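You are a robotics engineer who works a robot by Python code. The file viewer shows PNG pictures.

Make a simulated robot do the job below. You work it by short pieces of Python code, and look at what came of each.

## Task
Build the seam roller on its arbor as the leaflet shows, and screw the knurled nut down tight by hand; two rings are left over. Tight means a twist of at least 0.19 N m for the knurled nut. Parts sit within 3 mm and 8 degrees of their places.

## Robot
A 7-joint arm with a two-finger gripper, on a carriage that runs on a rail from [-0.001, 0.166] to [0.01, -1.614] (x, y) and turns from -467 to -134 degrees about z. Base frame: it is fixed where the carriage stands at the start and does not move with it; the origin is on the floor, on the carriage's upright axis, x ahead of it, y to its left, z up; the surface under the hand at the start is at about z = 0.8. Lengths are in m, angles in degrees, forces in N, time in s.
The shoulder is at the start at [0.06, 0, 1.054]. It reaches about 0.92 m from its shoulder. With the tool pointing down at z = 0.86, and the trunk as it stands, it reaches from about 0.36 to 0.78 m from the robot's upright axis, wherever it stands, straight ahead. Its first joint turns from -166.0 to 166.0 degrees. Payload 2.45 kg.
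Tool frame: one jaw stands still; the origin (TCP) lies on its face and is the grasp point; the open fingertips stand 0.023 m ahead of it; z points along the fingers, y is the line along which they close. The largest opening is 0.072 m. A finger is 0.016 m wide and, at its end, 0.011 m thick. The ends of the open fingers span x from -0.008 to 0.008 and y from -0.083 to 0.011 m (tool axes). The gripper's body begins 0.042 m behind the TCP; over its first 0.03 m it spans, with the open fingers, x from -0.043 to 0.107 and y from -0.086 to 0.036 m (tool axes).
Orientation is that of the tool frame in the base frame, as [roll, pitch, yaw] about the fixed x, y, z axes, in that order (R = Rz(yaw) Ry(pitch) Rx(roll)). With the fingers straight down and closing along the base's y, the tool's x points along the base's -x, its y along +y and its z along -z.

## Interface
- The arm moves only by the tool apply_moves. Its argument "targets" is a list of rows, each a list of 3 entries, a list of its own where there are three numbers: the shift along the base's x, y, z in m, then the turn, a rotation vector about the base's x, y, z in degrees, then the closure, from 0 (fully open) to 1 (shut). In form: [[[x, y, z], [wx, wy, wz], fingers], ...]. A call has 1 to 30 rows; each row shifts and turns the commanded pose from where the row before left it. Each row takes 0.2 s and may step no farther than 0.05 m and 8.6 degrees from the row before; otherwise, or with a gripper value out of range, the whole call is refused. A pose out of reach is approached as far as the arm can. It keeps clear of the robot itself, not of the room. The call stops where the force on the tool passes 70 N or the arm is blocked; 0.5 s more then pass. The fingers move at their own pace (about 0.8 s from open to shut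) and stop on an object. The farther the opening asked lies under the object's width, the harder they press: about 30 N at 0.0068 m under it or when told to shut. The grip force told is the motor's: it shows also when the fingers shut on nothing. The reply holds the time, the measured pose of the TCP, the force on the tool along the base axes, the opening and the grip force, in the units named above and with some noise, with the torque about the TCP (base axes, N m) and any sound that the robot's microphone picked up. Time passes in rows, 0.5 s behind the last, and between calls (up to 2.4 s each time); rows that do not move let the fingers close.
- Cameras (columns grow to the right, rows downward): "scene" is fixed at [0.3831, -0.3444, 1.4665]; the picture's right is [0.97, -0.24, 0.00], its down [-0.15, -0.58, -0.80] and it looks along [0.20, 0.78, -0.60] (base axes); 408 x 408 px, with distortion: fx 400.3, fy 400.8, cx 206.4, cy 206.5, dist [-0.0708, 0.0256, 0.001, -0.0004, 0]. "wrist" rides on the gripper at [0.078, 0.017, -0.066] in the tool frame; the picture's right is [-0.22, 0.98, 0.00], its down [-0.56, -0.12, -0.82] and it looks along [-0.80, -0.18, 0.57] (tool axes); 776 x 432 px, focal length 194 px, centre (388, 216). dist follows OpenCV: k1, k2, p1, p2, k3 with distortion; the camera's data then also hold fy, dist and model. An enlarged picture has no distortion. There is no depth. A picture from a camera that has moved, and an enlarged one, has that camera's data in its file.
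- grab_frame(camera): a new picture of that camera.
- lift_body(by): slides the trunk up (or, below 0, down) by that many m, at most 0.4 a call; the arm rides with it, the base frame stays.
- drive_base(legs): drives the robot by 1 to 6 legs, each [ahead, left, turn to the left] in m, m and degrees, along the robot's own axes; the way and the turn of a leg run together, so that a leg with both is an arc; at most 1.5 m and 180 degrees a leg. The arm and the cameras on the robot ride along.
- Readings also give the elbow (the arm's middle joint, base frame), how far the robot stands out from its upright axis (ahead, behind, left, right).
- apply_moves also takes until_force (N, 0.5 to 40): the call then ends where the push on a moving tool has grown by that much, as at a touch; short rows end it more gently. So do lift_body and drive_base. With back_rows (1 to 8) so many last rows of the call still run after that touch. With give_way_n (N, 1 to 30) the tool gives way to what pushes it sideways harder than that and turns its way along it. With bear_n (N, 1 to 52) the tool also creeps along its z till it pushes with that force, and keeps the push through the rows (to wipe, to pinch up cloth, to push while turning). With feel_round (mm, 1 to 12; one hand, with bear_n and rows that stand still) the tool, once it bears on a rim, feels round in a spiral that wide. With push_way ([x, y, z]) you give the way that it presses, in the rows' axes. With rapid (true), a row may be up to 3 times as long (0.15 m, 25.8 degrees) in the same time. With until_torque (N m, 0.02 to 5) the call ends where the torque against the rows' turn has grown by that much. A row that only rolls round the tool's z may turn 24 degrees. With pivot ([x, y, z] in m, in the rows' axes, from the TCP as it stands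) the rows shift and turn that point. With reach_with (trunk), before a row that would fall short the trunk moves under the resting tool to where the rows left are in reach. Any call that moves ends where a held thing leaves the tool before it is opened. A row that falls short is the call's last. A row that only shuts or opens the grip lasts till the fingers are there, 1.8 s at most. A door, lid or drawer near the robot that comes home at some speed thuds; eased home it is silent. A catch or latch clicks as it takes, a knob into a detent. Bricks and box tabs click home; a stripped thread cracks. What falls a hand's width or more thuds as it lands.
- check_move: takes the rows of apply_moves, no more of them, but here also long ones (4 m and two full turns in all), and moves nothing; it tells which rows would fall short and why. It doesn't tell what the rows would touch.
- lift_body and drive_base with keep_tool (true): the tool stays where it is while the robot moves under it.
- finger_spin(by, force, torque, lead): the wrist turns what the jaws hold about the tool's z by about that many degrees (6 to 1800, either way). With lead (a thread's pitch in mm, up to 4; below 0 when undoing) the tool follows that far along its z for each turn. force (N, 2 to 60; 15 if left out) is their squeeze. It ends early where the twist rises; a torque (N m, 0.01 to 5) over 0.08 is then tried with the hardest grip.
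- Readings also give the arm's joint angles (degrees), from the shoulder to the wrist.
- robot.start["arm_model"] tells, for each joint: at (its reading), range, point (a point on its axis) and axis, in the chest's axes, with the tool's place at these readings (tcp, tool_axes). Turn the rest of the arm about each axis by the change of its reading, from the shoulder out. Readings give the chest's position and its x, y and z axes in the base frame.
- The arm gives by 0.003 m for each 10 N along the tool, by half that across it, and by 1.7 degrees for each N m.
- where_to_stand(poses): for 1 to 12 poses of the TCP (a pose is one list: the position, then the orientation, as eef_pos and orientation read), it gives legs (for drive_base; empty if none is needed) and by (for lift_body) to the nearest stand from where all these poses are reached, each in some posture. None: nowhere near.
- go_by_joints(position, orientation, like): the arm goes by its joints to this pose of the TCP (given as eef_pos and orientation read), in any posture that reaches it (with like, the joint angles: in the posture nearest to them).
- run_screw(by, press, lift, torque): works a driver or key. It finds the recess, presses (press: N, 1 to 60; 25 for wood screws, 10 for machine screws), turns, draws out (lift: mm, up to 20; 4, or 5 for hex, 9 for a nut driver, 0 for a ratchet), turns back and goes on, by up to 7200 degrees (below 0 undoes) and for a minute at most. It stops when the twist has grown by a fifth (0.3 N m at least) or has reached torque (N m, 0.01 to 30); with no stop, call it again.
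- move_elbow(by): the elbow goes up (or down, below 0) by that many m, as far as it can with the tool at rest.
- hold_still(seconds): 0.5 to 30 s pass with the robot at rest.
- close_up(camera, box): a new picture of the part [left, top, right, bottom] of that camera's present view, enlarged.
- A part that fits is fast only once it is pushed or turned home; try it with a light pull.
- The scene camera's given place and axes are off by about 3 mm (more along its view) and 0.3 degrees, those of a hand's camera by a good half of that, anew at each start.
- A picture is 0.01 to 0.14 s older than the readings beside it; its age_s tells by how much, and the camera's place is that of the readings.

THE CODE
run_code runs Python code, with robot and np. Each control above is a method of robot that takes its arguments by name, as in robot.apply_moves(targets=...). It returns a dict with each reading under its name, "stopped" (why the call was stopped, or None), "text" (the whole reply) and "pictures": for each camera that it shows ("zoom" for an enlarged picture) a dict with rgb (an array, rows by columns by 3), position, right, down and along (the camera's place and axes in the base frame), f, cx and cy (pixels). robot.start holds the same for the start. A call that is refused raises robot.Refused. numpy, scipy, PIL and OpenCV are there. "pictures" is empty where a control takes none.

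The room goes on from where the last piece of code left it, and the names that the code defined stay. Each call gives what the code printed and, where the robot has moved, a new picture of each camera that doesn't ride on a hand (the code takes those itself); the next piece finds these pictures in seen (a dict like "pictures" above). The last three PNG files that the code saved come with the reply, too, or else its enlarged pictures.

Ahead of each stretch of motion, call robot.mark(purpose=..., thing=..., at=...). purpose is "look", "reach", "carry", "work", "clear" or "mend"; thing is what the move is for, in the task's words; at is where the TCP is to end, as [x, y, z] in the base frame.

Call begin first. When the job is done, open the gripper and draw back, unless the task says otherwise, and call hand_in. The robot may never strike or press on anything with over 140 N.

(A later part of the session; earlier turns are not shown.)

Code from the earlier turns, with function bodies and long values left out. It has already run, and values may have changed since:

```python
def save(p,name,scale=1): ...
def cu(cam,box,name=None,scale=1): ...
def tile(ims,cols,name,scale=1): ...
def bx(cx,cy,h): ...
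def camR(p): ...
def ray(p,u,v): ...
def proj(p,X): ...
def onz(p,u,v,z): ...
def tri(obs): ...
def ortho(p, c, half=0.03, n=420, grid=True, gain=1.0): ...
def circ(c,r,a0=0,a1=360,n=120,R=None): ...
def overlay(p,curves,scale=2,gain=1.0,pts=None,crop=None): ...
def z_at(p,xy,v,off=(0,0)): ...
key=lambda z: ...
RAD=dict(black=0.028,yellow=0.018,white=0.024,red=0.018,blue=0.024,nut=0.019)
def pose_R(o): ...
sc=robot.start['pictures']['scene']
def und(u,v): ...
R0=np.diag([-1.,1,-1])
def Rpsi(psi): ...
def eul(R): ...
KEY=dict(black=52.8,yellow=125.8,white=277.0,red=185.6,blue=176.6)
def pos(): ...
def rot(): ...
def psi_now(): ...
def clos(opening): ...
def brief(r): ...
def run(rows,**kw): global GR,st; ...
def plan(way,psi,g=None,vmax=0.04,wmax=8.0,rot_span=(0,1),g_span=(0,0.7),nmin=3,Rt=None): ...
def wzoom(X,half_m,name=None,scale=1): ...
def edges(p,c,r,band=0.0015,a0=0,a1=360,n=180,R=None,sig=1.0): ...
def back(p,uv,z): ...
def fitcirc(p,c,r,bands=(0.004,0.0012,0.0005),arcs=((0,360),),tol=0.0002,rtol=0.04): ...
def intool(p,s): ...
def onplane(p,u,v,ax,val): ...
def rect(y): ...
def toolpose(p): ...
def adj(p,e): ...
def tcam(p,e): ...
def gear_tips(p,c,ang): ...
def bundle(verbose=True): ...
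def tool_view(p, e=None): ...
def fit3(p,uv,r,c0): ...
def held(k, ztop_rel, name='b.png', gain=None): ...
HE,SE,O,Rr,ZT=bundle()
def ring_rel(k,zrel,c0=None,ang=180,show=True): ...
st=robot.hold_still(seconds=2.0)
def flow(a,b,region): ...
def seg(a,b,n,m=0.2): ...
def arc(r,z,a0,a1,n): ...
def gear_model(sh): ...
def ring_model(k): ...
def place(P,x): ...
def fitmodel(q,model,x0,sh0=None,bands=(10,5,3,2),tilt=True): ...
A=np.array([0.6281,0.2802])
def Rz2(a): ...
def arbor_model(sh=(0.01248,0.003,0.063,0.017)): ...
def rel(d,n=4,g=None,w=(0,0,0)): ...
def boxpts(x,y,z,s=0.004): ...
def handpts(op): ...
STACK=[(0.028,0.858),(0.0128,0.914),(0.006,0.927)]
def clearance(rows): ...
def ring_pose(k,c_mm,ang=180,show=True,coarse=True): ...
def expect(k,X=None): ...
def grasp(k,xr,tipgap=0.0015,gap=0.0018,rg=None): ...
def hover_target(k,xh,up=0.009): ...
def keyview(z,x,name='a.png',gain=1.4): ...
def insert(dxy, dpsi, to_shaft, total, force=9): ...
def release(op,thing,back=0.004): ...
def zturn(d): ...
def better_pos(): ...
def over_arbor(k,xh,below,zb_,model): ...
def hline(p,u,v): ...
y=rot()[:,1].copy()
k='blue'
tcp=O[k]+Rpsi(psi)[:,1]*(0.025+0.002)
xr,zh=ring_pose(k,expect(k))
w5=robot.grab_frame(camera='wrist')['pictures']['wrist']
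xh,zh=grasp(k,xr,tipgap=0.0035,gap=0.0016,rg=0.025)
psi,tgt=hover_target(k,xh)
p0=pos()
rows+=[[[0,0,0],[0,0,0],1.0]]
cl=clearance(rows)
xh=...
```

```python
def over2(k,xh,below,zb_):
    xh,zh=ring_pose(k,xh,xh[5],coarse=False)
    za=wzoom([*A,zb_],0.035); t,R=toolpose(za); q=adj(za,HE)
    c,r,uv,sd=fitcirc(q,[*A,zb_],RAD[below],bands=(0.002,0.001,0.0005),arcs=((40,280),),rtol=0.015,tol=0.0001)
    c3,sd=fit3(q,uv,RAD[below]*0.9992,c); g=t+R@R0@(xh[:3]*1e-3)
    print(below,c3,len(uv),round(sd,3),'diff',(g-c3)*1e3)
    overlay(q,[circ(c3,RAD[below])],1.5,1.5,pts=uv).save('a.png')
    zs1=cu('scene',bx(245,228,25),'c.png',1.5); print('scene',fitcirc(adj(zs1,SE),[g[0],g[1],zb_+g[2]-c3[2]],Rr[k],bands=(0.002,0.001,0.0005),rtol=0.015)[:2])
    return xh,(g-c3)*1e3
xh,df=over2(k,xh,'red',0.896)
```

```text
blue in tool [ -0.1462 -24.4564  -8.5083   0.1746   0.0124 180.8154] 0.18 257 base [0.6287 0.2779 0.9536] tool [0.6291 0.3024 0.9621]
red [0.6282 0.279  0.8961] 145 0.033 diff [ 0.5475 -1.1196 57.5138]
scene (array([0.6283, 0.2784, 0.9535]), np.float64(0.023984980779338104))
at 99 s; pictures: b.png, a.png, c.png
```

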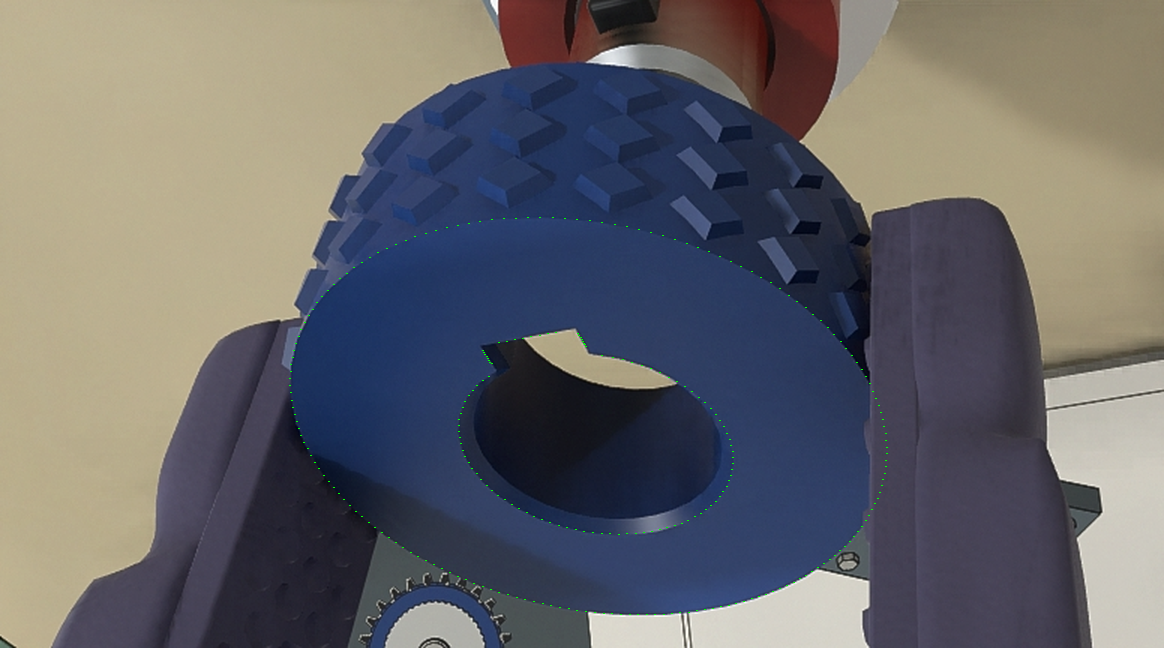

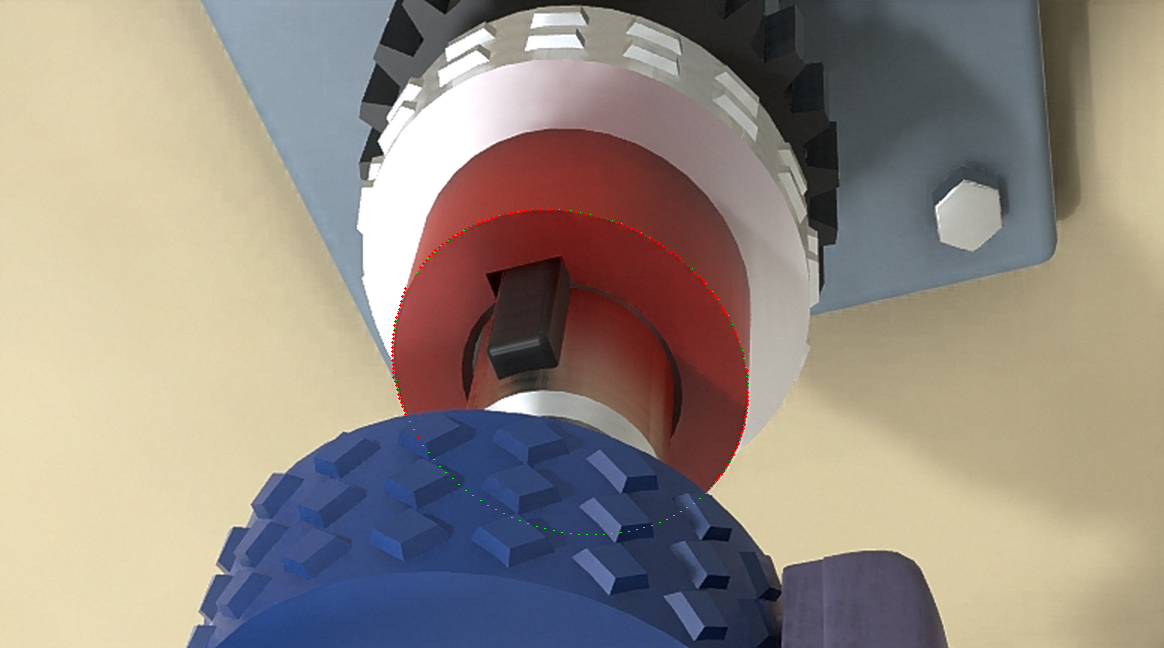

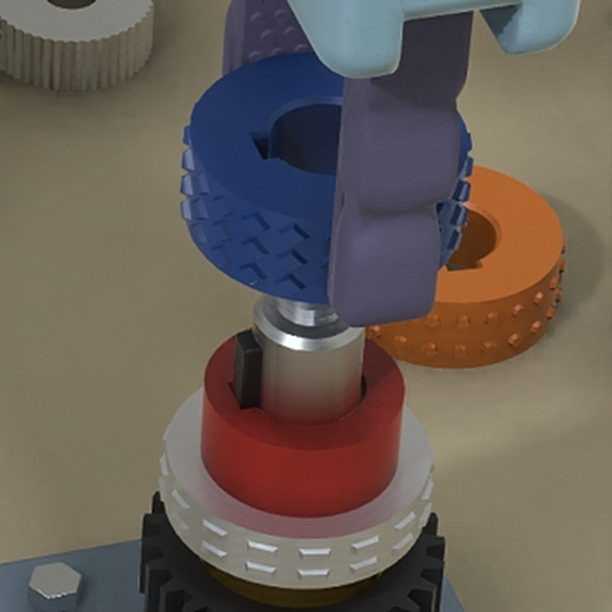

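```python
insert([-0.0002,0.0012],0.1,0.0218,0.0412)
zh=cu('wrist',[245,110,450,285]); overlay(zh,[],1.6,1.4).save('b.png')
print(fitmodel(tool_view(zh),ring_model(k),xh,bands=(5,3,2)))
zs1=cu('scene',bx(245,240,30),'a.png',2)
```

```text
t 101.7 pos [0.6288, 0.3041, 0.9227] ori [-179.9, -0.1, 179.6] F [-1.4, -0.2, 1.1] M [-0.13, 0.01, -0.02] open 0.0483 ff 29.7 stopped None
    joint angles: [-16.0, 47.8, -2.4, 85.5, -12.2, 54.7, -1.3]
    joints allow a turn about the tool's z of: [270.0, -200.0]
(array([ -0.1082, -24.5641,  -8.6657,   0.0725,   0.0159, 180.4804]), 0.17799931662314541, 247)
at 102 s; pictures: scene, b.png, a.png
```

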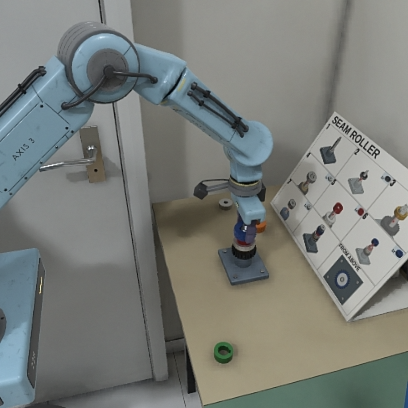

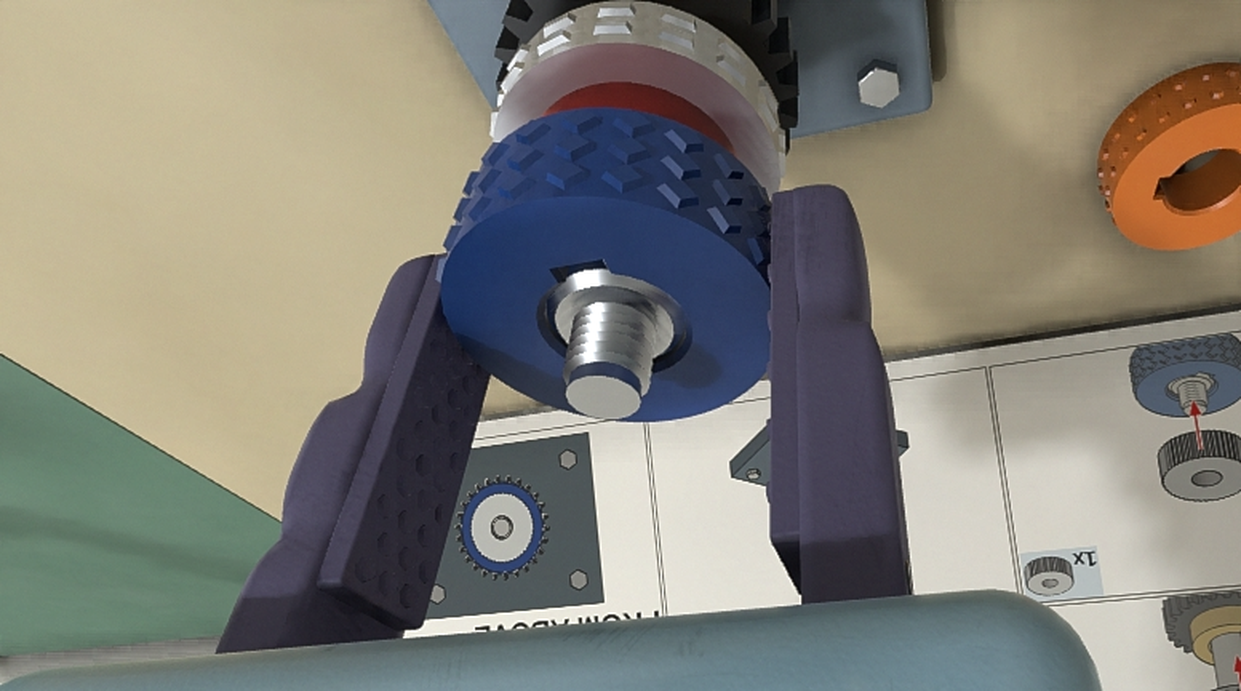

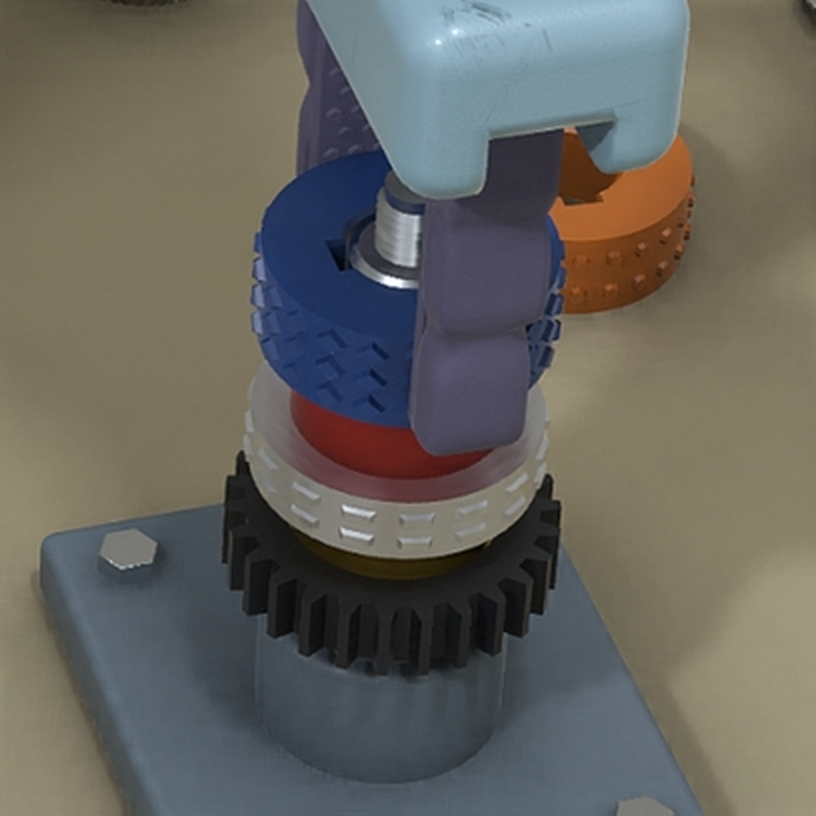

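```python
y=rot()[:,1].copy(); y[2]=0
robot.mark(purpose='clear',thing='blue wheel',at=[0.628,0.309,0.963])
run([[[0,0,0.0005],[0,0,0],clos(0.054)],[y*0.002+[0,0,0.0005],[0,0,0],clos(0.059)],[y*0.0025+[0,0,0.002],[0,0,0],clos(0.059)]])
STACK.append((0.025,0.914))
better_pos()
k='nut'; psi=70; tcp=O[k]+Rpsi(psi)[:,1]*(0.019+0.002); tcp[2]=0.849
p0=pos()
rows=plan([[p0[0],p0[1],0.945],[p0[0],p0[1]+0.012,0.965],[p0[0]+0.002,p0[1]+0.075,0.968],[tcp[0]-0.003,tcp[1]-0.055,0.942],[tcp[0],tcp[1]-0.003,0.886],tcp],psi,clos(0.049),vmax=0.022,rot_span=(0.25,0.88),g_span=(0.5,0.7),Rt=zturn(psi+0.3))
rows+=[[[0,0,0],[0,0,0],rows[-1][2]]]
cl=clearance(rows); print(len(rows),cl,robot.check_move(targets=rows)['text'])
assert cl['arbor']>0.001 and cl['leaf']>0.01 and cl['wall']>-0.025
robot.mark(purpose='reach',thing='knurled nut',at=[float(tcp[0]),float(tcp[1]),0.826])
run(rows)
xr,zh=ring_pose(k,expect(k))
ortho(tool_view(zh),xr[:3]*1e-3,half=0.024,n=961,gain=1.4).save('a.png')
```

```text
t 103.3 pos [0.6292, 0.3094, 0.9248] ori [-179.7, -0.1, 179.8] F [-0.5, -0.6, -0.9] M [0.03, 0.04, 0.04] open 0.0593 ff 0.1 stopped None
    joint angles: [-16.6, 47.9, -2.5, 85.0, -12.4, 55.2, -0.9]
    joints allow a turn about the tool's z of: [270.0, -200.0]
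19 {'arbor': 0.0039, 'leaf': 0.0823, 'wall': -0.0042, 'table': 0.0259} every row is in reach
t 107.4 pos [0.6339, 0.5203, 0.8479] ori [179.9, 0.3, -110.1] F [-0.5, -0.3, 0.7] M [-0.02, 0.0, 0.02] open 0.0491 ff 0.0 stopped None
    joint angles: [-27.2, 67.5, 12.0, 56.6, -31.2, 66.8, -49.2]
    joints allow a turn about the tool's z of: [270.0, -130.0]
nut in tool [-67.4189  12.0133  53.3668  -0.      -0.     262.9084] 0.0 1 base [0.5995 0.4598 0.9014] tool [0.6338 0.5192 0.848 ]
at 107 s; pictures: scene, b.png, a.png
```

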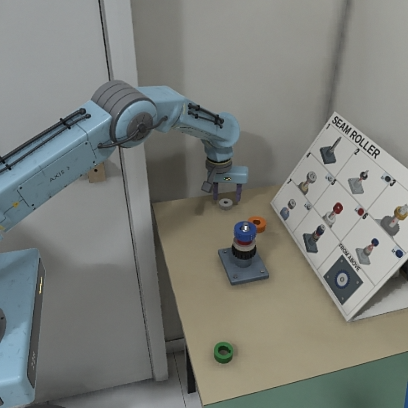

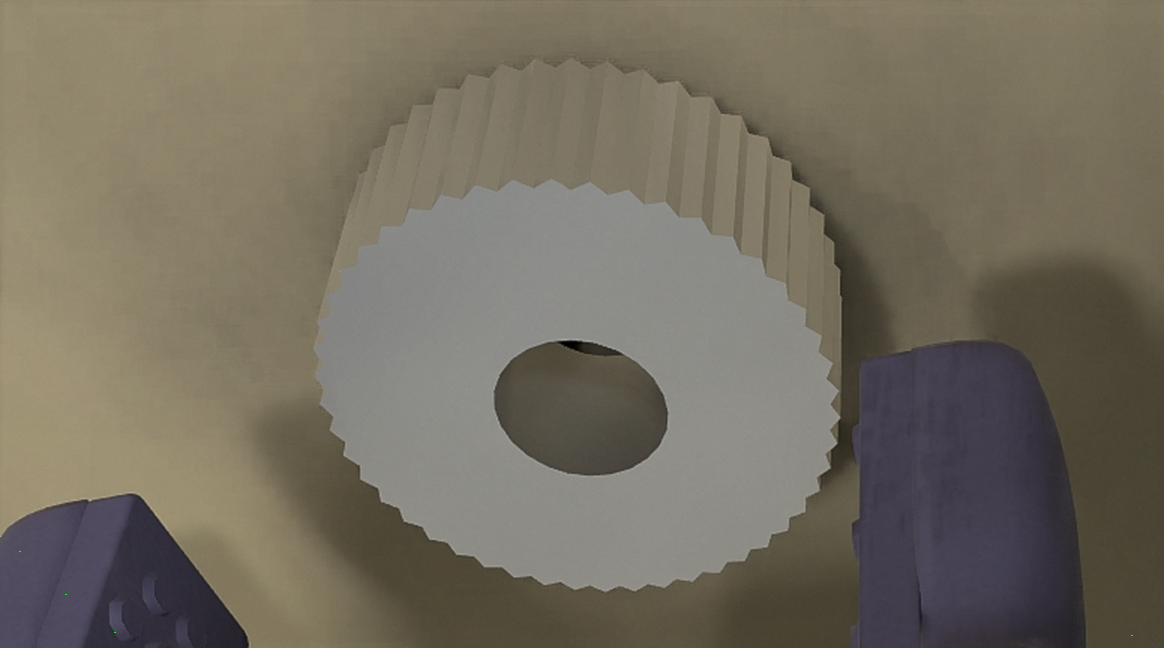

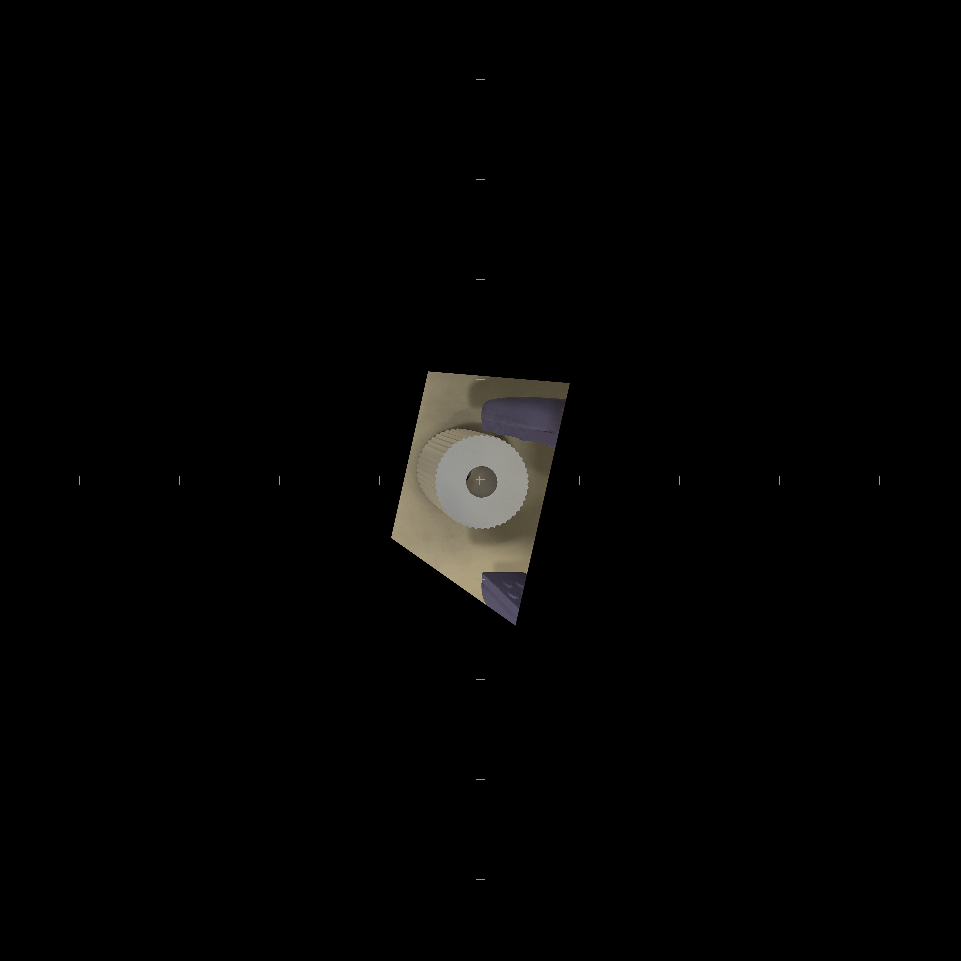

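```python
q=tool_view(zh); e=expect(k); print(e)
ci,ri,uvi,sd=fitcirc(q,e*1e-3,0.0063,bands=(0.003,0.001,0.0004),rtol=0.06); print(ci,ri,len(uvi),sd)
uvo=edges(q,ci,0.0187,0.0012,n=1440); Q=back(q,uvo,ci[2])-ci; rr=np.linalg.norm(Q,axis=1); aa=np.arctan2(Q[:,1],Q[:,0])
ok=abs(rr-np.median(rr))<0.0007
sp=[np.mean((rr[ok]-rr[ok].mean())*np.exp(1j*n*aa[ok])) for n in range(20,80)]; N=20+int(np.argmax(np.abs(sp))); ph=np.degrees(np.angle(sp[N-20]))/N
print(N,ph,np.percentile(rr[ok],[2,50,98]))
def nut_model(sh):
    r1,ri=sh; L=[]; pt=lambda r,a:[r*np.cos(a),r*np.sin(a),0]
    for i in range(N):
        a=2*np.pi*i/N; h=np.pi/N; L+=[seg(pt(.019,a),pt(r1,a+h),2,0.35),seg(pt(r1,a+h),pt(.019,a+2*h),2,0.35)]
    L.append(arc(ri,0,0,356,90)); return np.vstack([l[0] for l in L]),np.vstack([l[1] for l in L])
x,md,n=fitmodel(q,nut_model,[*(ci*1e3),0,0,ph],[0.0183,ri],bands=(4,3,2)); print(x,md,n)
NM=nut_model(x[6:]*1e-3); xr=x[:6]
overlay(q,[place(NM[0],xr),place(NM[0][:-90]-[0,0,0.014],xr)],1.5,1.3).save('b.png')
```

```text
[  2.2534 -22.2666 -34.2581]
[ 0.0012 -0.0226 -0.0343] 0.006301848399990947 240 2.221851703322065e-05
48 0.44934895483027226 [0.0184 0.0187 0.0193]
[  0.8725 -22.4266 -33.8033  -0.1463   0.2025   0.3485  18.2635   6.2771] 0.007607679917810739 279
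at 107 s; pictures: b.png
```

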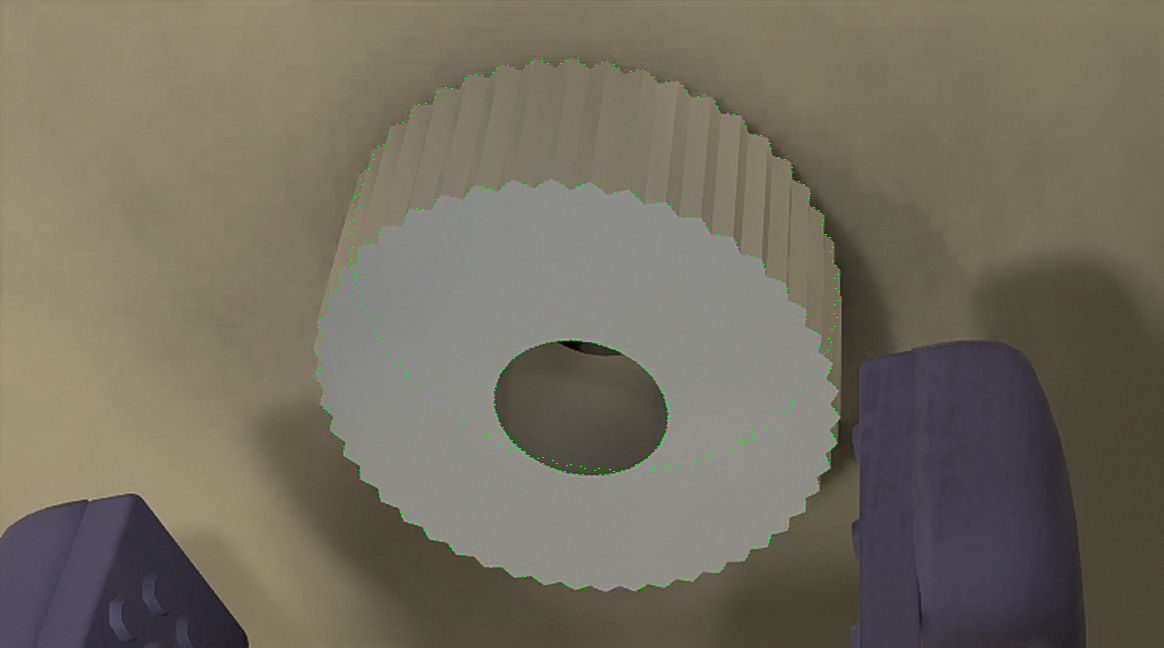

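```python
def nut_pose(c_mm,show=True,inner=True):
    c=np.array(c_mm[:3])*1e-3
    w=robot.grab_frame(camera='wrist')['pictures']['wrist']
    uv=proj(tool_view(w),np.vstack([circ(c,0.025),circ(c-[0,0,0.024],0.028)])); lo=uv.min(0); hi=uv.max(0)
    z=cu('wrist',[float(lo[0]),float(lo[1]),float(hi[0]),float(hi[1])]); q=tool_view(z)
    ci,ri,uvi,sd=fitcirc(q,c,0.00628,bands=(0.003,0.001,0.0004),rtol=0.06)
    res=[]
    for a in np.arange(-3.75,3.7,1.25):
        x,md,n=fitmodel(q,NM,[*(ci*1e3),0,0,a],bands=(4,3,2,2)); res.append((md+(1 if n<150 else 0)-n*1e-4,x,md,n))
    _,x,md,n=min(res,key=lambda r:r[0]); t,R=toolpose(z)
    print('nut in tool',x,round(md,3),n,'base',t+R@R0@(x[:3]*1e-3),'tool',t)
    if show: overlay(q,[place(NM[0],x)],1.5,1.3).save('b.png')
    return x,z
d=np.array([xr[0]*1e-3,xr[1]*1e-3+0.019+0.0015,xr[2]*1e-3-0.014+0.023+0.003]); d[:2]=Rz2(psi_now())@d[:2]; print(d)
run(rel(d,5)+[[[0,0,0],[0,0,0],1.0]])
xh,zh=nut_pose([0,-18.3,-12])
```

```text
[ 0.0021  0.0002 -0.0218]
t 109.3 pos [0.6376, 0.5197, 0.827] ori [179.9, 0.3, -110.1] F [-0.4, 0.6, 1.1] M [0.0, 0.03, 0.0] open 0.036 ff 29.6 stopped None
    joint angles: [-27.3, 69.9, 11.9, 55.1, -31.1, 65.8, -48.9]
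    joints allow a turn about the tool's z of: [270.0, -130.0]
nut in tool [ -0.7363 -18.2071 -13.0324   0.1406   0.1469  -3.2793] 0.164 167 base [0.653  0.5132 0.8137] tool [0.6362 0.5201 0.8267]
at 109 s; pictures: scene, b.png
```

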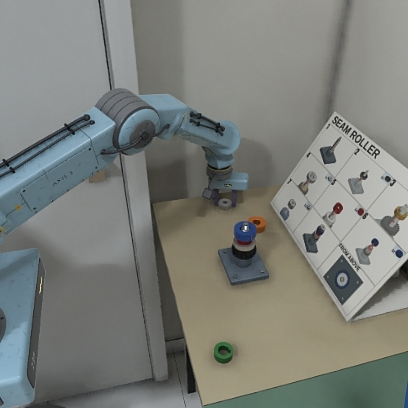

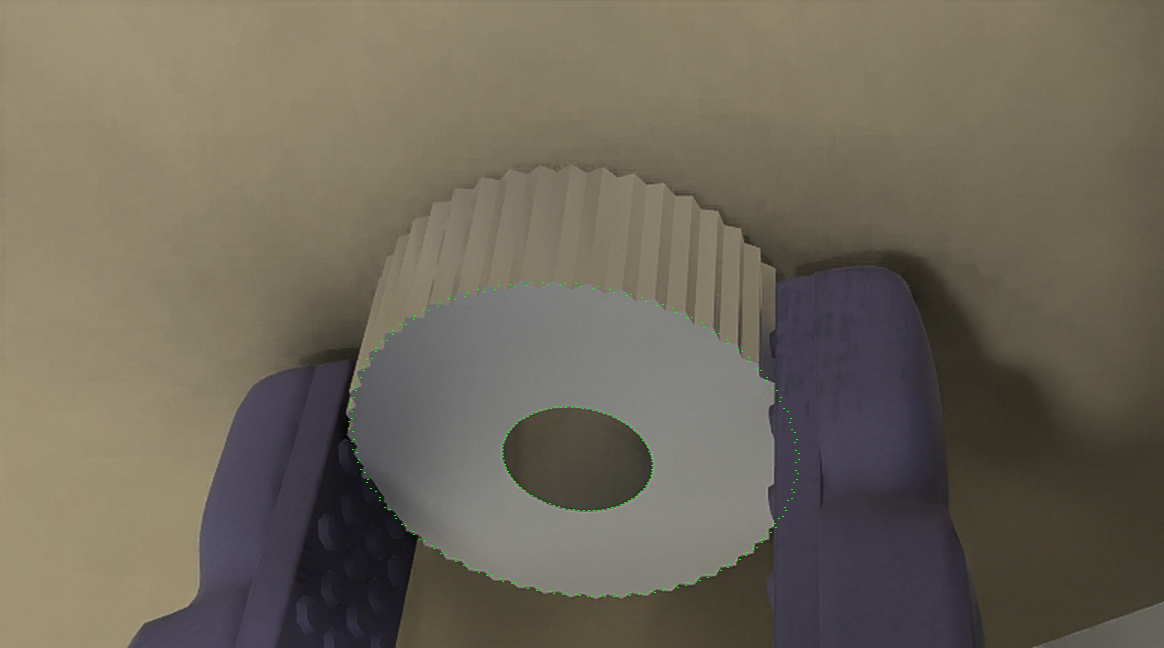

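```python
def nut_pose(c_mm,show=True):
    c=np.array(c_mm[:3])*1e-3
    w=robot.grab_frame(camera='wrist')['pictures']['wrist']
    uv=proj(tool_view(w),np.vstack([circ(c,0.025),circ(c-[0,0,0.024],0.028)])); lo=uv.min(0); hi=uv.max(0)
    z=cu('wrist',[float(lo[0]),float(lo[1]),float(hi[0]),float(hi[1])]); q=tool_view(z)
    ci,ri,uvi,sd=fitcirc(q,c,0.0187,bands=(0.004,0.0012),rtol=0.04,tol=0.0004)
    res=[]
    for a in np.arange(-3.75,3.7,1.25):
        x,md,n=fitmodel(q,NM,[*(ci*1e3),0,0,a],bands=(5,4,3,2,1.2)); res.append((-n,x,md,n))
    _,x,md,n=min(res,key=lambda r:r[0]); t,R=toolpose(z)
    print('nut in tool',x,round(md,3),n,'base',t+R@R0@(x[:3]*1e-3),'tool',t)
    if show: overlay(q,[place(NM[0],x)],1.5,1.3).save('b.png')
    return x,z
xh,zh=nut_pose([-0.7,-18.2,-13])
better_pos()
psi=140; tgt=np.array([*(A-Rz2(psi)@xh[:2]*1e-3),0.9266+0.006+0.014-xh[2]*1e-3]); p0=pos()
rows=plan([[p0[0]-0.002,p0[1]-0.004,0.866],[p0[0]-0.003,p0[1]-0.055,0.928],[tgt[0]-0.002,tgt[1]+0.12,0.965],[tgt[0],tgt[1]+0.02,0.967],tgt],psi,1.0,vmax=0.0145,wmax=4.6,rot_span=(0.2,0.95),Rt=zturn(psi-70))
rows+=[[[0,0,0],[0,0,0],1.0]]
cl=clearance(rows); print(len(rows),tgt,psi,cl,robot.check_move(targets=rows)['text'])
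assert cl['arbor']>0.008 and cl['wall']>-0.025
robot.mark(purpose='carry',thing='knurled nut',at=[float(tgt[0]),float(tgt[1]),0.951])
run(rows)
def over3(xh):
    xh,zh=nut_pose(xh)
    za=wzoom([*A,0.914],0.035); t,R=toolpose(za); q=adj(za,HE); a=180+psi_now()
    c,r,uv,sd=fitcirc(q,[*A,0.914],0.024,bands=(0.0025,0.001,0.0005),arcs=((a-130,a+90),),rtol=0.02,tol=0.0001)
    c3,sd=fit3(q,uv,0.024*0.9992,c); g=t+R@R0@(xh[:3]*1e-3)
    print('blue',c3,len(uv),round(sd,3),'diff',(g-c3)*1e3,'tool ori',eul(R))
    overlay(q,[circ(c3,0.024),circ(c3+[0,0,0.0127],0.005)],1.5,1.5,pts=uv).save('a.png')
    zs1=cu('scene',bx(245,228,25),'c.png',1.5); print('scene',fitcirc(adj(zs1,SE),[g[0],g[1],0.914+g[2]-c3[2]],0.0187,bands=(0.002,0.001),rtol=0.02,tol=0.0004)[:2])
    return xh,(g-c3)*1e3
if st['stopped'] is None: xh,df=over3(xh)
```

```text
nut in tool [ -0.7611 -18.2077 -13.0129   0.0213   0.1564   0.2506] 0.178 247 base [0.653  0.5132 0.8137] tool [0.6362 0.5201 0.8267]
28 [0.6158 0.2667 0.9596] 140 {'arbor': 0.0096, 'leaf': 0.0799, 'wall': -0.0021, 'table': 0.0054} every row is in reach
t 115.2 pos [0.6149, 0.267, 0.9596] ori [180.0, -0.2, -39.9] F [0.2, -0.2, -0.7] M [0.0, 0.01, 0.01] open 0.036 ff 30.0 stopped None
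    joint angles: [6.3, 45.2, 28.2, 89.7, -41.8, 60.3, -125.2]
    joints allow a turn about the tool's z of: [360.0, -60.0]
nut in tool [ -0.777  -18.1961 -13.0085   0.0541   0.1625   0.2915] 0.167 244 base [0.6277 0.2801 0.9462] tool [0.6153 0.2668 0.9592]
blue [0.6276 0.2801 0.9131] 114 0.041 diff [ 0.0501  0.0633 33.0679] tool ori [179.896   -0.406  -40.0454]
scene (array([0.6275, 0.2801, 0.9471]), np.float64(0.01868381469882704))
at 115 s; pictures: scene, b.png, a.png, c.png
```

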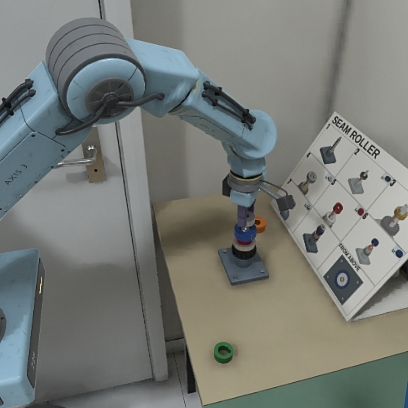

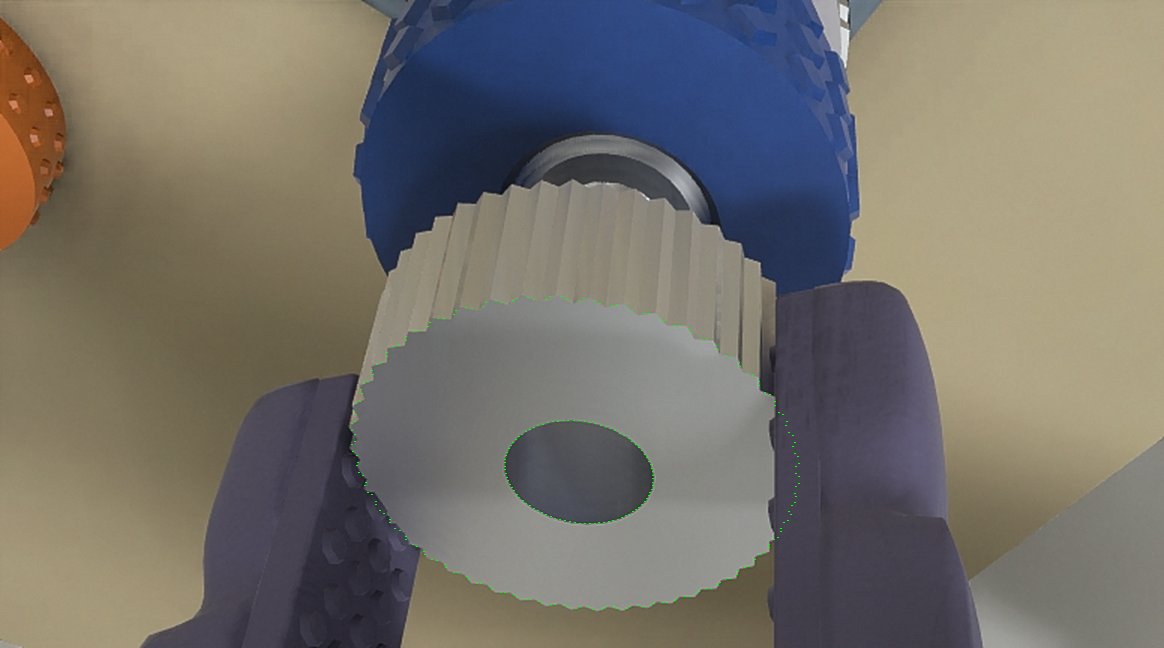

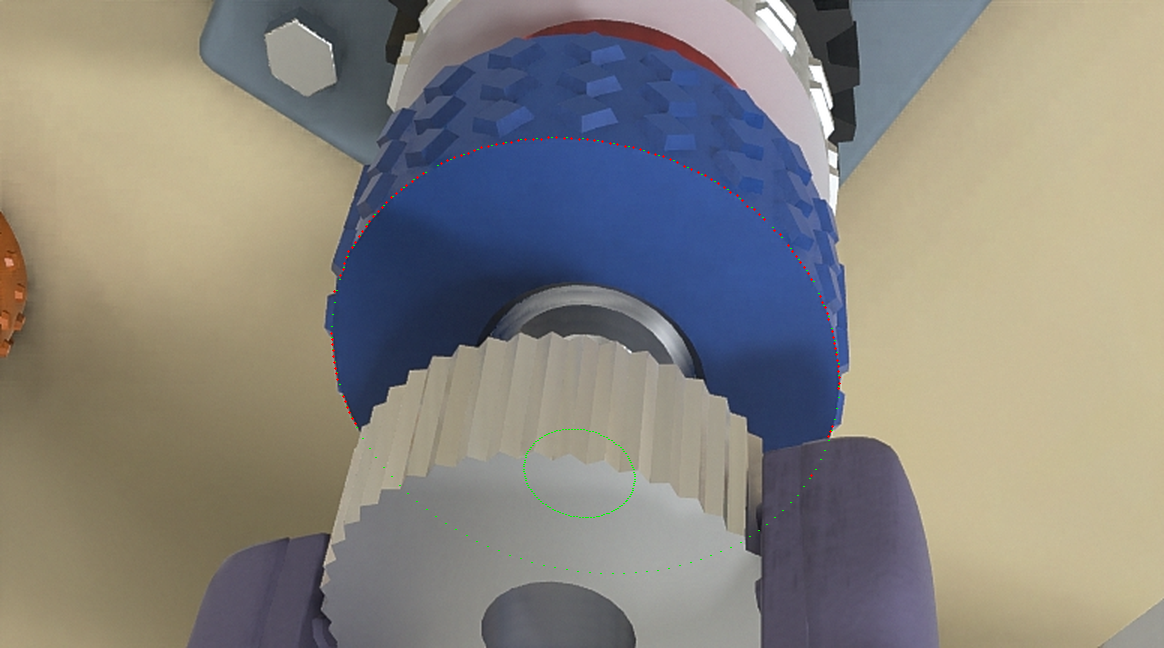

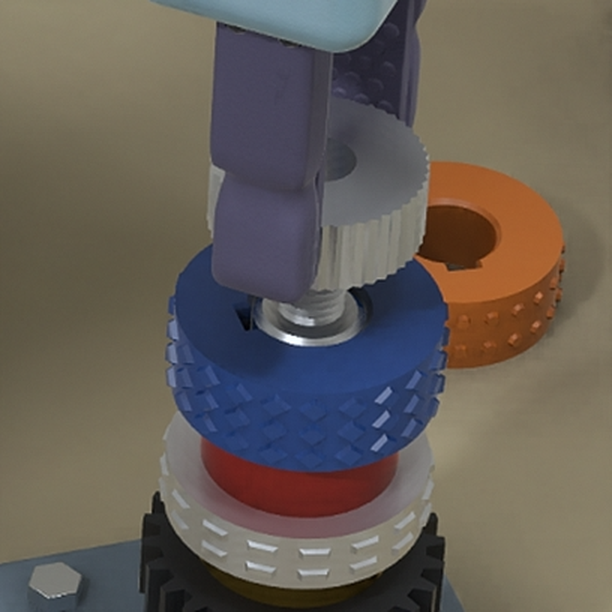

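```python
rows=[[[0.0001,0,-0.002],[0,0,0],1]]*2+[[[0,0,-0.001],[0,0,0],1]]*9
run(rows,until_force=5)
xh,df=over3(xh)
```

```text
t 118.2 pos [0.6158, 0.2659, 0.9492] ori [-179.9, -0.2, -40.0] F [-0.4, -0.2, -0.2] M [0.01, -0.01, -0.04] open 0.036 ff 30.0 stopped stopped in row 11: the force on the tool changed by as much as was asked; the commanded pose now lies on the row's line, as far along as the tool got
    joint angles: [6.1, 46.1, 27.9, 90.1, -41.9, 58.8, -124.3]
    joints allow a turn about the tool's z of: [360.0, -60.0]
    stopped in row 11: the force on the tool changed by as much as was asked; the commanded pose now lies on the row's line, as far along as the tool got
nut in tool [ -0.8344 -18.2013 -13.1511  -0.0783  -0.2087   0.2569] 0.171 238 base [0.6275 0.2783 0.9352] tool [0.6151 0.265  0.9484]
blue [0.6273 0.2787 0.9133] 110 0.036 diff [ 0.1672 -0.3493 21.8828] tool ori [179.89    -0.3447 -40.1562]
scene (array([0.6278, 0.2797, 0.9359]), np.float64(0.01874163328556418))
at 118 s; pictures: scene, b.png, a.png, c.png
```

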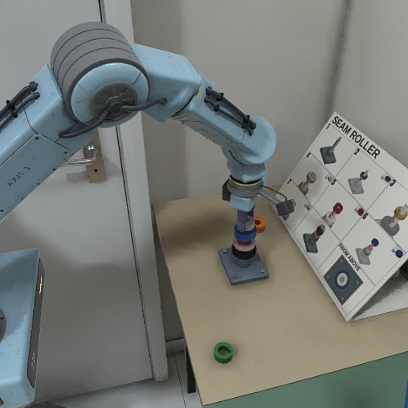

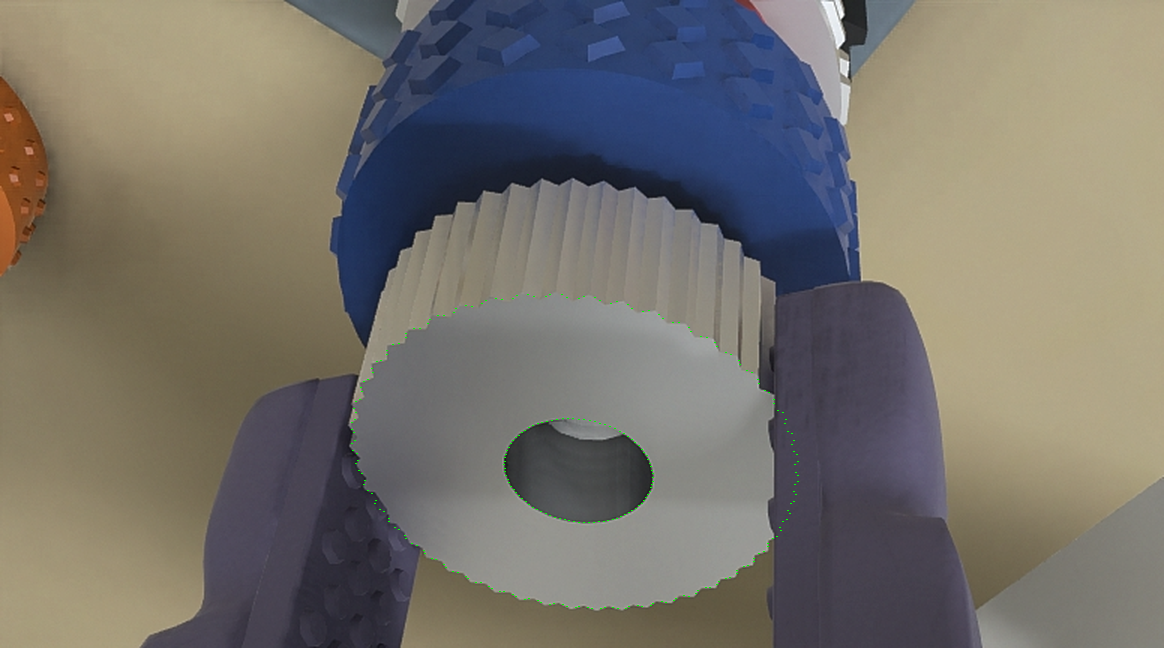

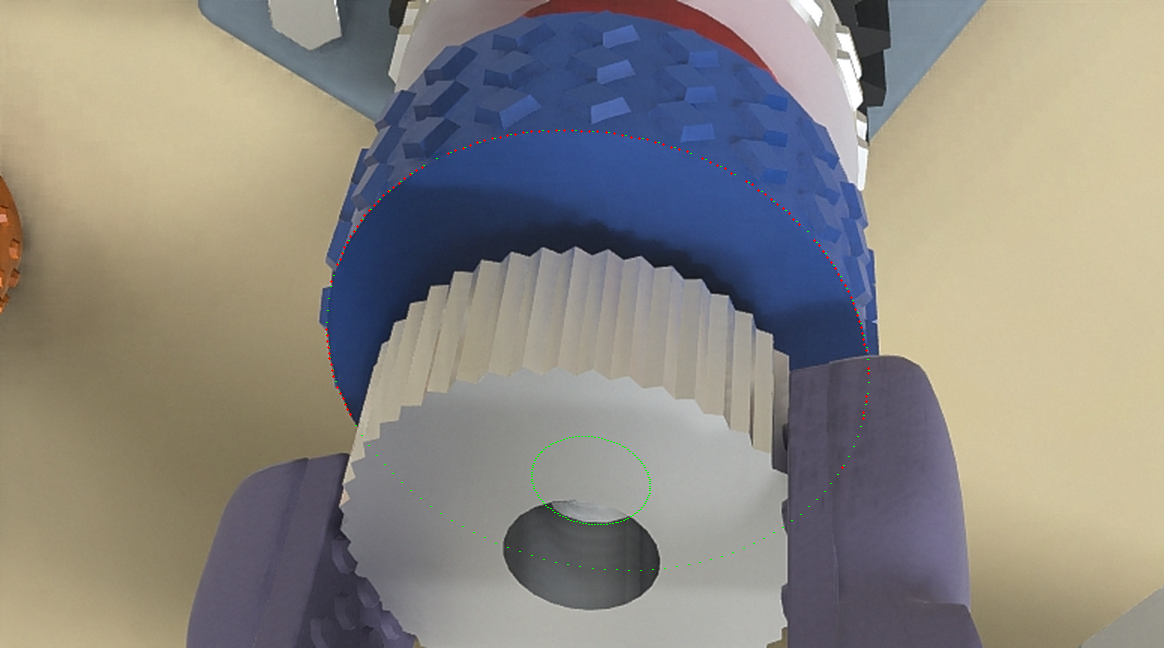

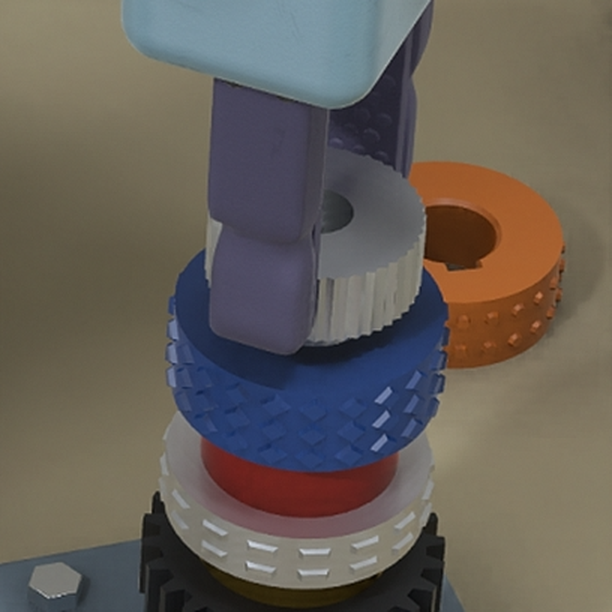

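```python
def pivot_of(xh): 
    p=Rz2(psi_now())@xh[:2]*1e-3; return [float(p[0]),float(p[1]),-0.02]
pv=pivot_of(xh); ang=[5,9]+[12]*20+[9,5]; print(sum(ang),pv)
end=np.array([*(A-Rz2(psi_now()-sum(ang))@xh[:2]*1e-3),0.948])
robot.mark(purpose='work',thing='knurled nut',at=[float(a) for a in end])
try:
    run([[[0,0,0],[0,0,-a],1] for a in ang],pivot=pv,bear_n=4,until_torque=0.3)
    xh,df=over3(xh)
except robot.Refused as e: print('refused',e)
```

```text
268 [0.012338798698331595, 0.013406652884007308, -0.02]
refused row 2 steps farther than a row can; nothing moved
at 118 s; pictures: scene
```

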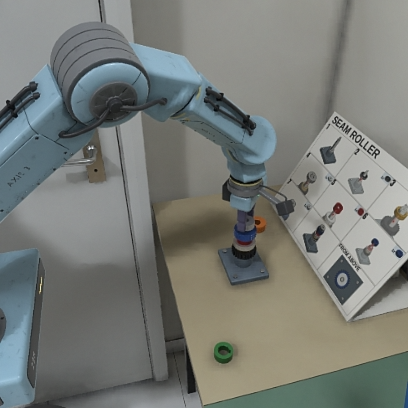

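```python
ang=[5]+[8.5]*28+[5]
end=np.array([*(A-Rz2(psi_now()-sum(ang))@xh[:2]*1e-3),0.948])
robot.mark(purpose='work',thing='knurled nut',at=[float(a) for a in end])
run([[[0,0,0],[0,0,-a],1] for a in ang],pivot=pv,bear_n=4,until_torque=0.3)
xh,df=over3(xh)
```

```text
t 124.6 pos [0.6452, 0.2734, 0.9486] ori [179.9, -0.2, 71.8] F [-0.2, -0.2, 2.9] M [0.0, 0.03, 0.04] open 0.036 ff 30.0 stopped None
    joint angles: [-30.7, 51.3, -34.0, 82.3, 13.9, 65.8, 78.9]
    joints allow a turn about the tool's z of: [170.0, -300.0]
nut in tool [ -0.8294 -18.2067 -13.1798  -0.1356  -0.1831   0.2366] 0.195 247 base [0.6281 0.2798 0.9351] tool [0.6451 0.2733 0.9483]
blue [0.6279 0.2798 0.9145] 121 0.039 diff [ 0.1936  0.0485 20.5674] tool ori [179.9333  -0.2205  71.9008]
scene (array([0.6278, 0.2799, 0.9346]), np.float64(0.018685905191693546))
at 125 s; pictures: scene, b.png, a.png, c.png
```

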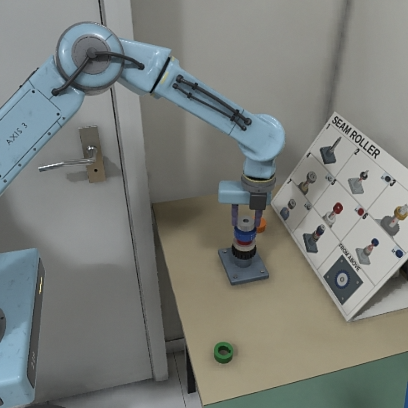

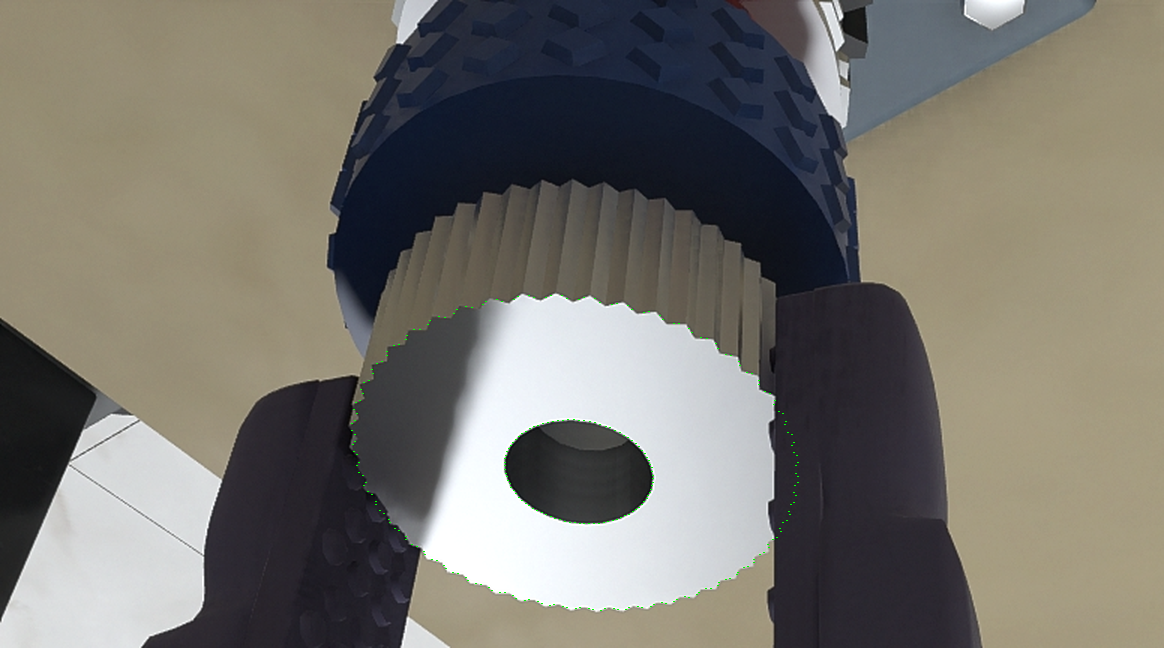

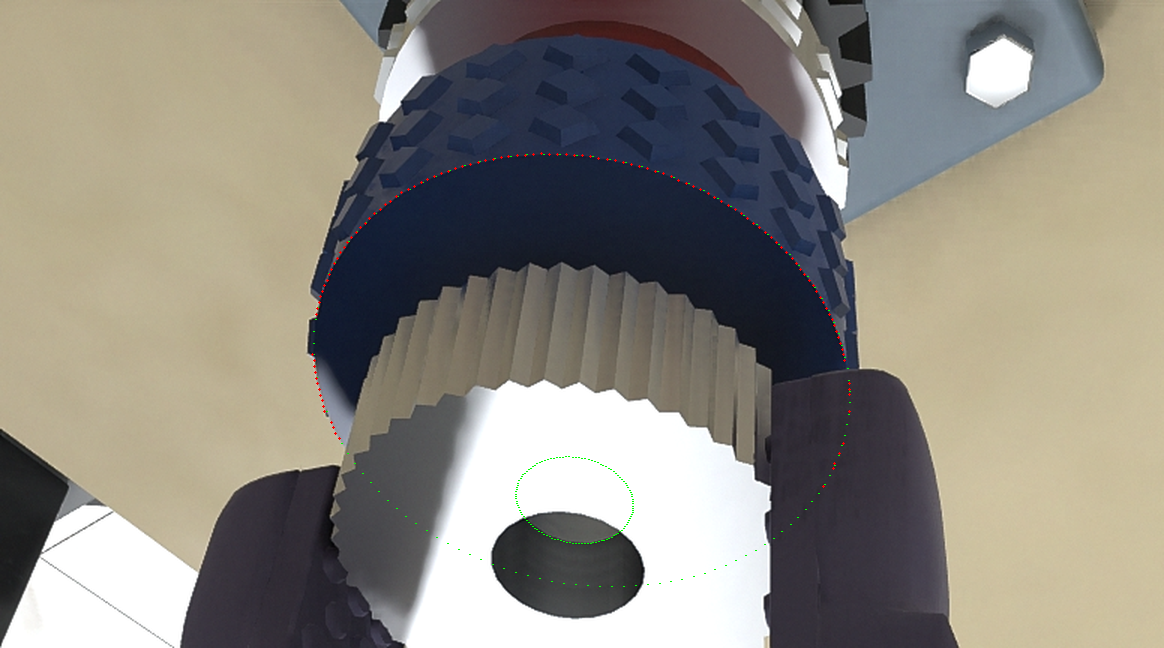

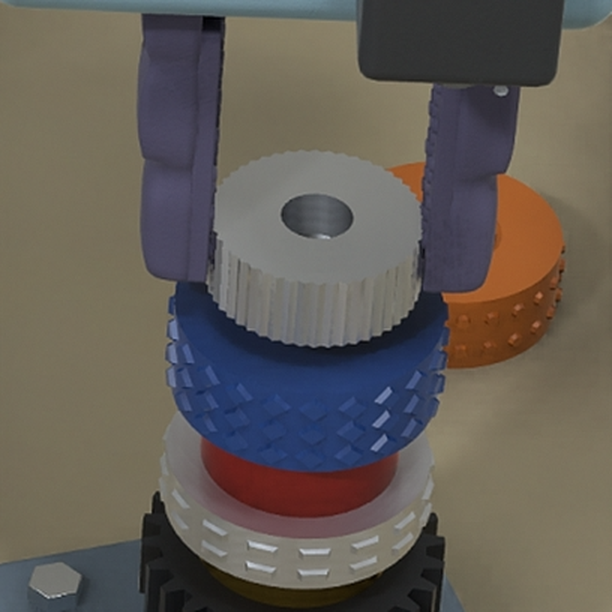

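```python
robot.mark(purpose='work',thing='knurled nut',at=[0.645,0.273,0.946])
st=robot.finger_spin(by=480,force=15,torque=0.3,lead=1.75); brief(st)
xo,df=over3([-0.8,-22,-13.2])
```

```text
t 146.1 pos [0.6104, 0.2642, 0.958] ori [179.2, 0.2, 123.4] F [0.4, -0.2, -1.0] M [-0.03, 0.02, 0.01] open 0.0719 ff 0.1 stopped the force on the tool changed by as much as was asked; the commanded pose is now the measured one
    joint angles: [-27.3, 43.9, -25.6, 91.7, 8.3, 57.3, 33.9]
    stopped: the force on the tool changed by as much as was asked; the commanded pose is now the measured one
    fingers rolled: 131.0
    strokes: 3
nut in tool [ 49.9091 -25.0401 -68.7809  46.5574 -28.661   14.7511] 0.268 19 base [0.6184 0.2096 0.8875] tool [0.6111 0.2646 0.9566]
blue [0.6283 0.2805 0.9138] 100 0.036 diff [ -9.8839 -70.8922 -26.2526] tool ori [179.2888   0.0027 123.4531]
Traceback (most recent call last):
  File "code58", line 4, in <module>
    xo,df=over3([-0.8,-22,-13.2])
          ~~~~~^^^^^^^^^^^^^^^^^^
  File "code54", line 31, in over3
    zs1=cu('scene',bx(245,228,25),'c.png',1.5); print('scene',fitcirc(adj(zs1,SE),[g[0],g[1],0.914+g[2]-c3[2]],0.0187,bands=(0.002,0.001),rtol=0.02,tol=0.0004)[:2])
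                                                              ~~~~~~~^^^^^^^^^^^^^^^^^^^^^^^^^^^^^^^^^^^^^^^^^^^^^^^^^^^^^^^^^^^^^^^^^^^^^^^^^^^^^^^^^^^^^^^^^^
  File "code12", line 21, in fitcirc
    q=Q[rng.choice(len(Q),3,replace=False)]
        ~~~~~~~~~~^^^^^^^^^^^^^^^^^^^^^^^^
ValueError: a must be a positive integer unless no samples are taken
at 146 s; pictures: scene, b.png, a.png, c.png
```

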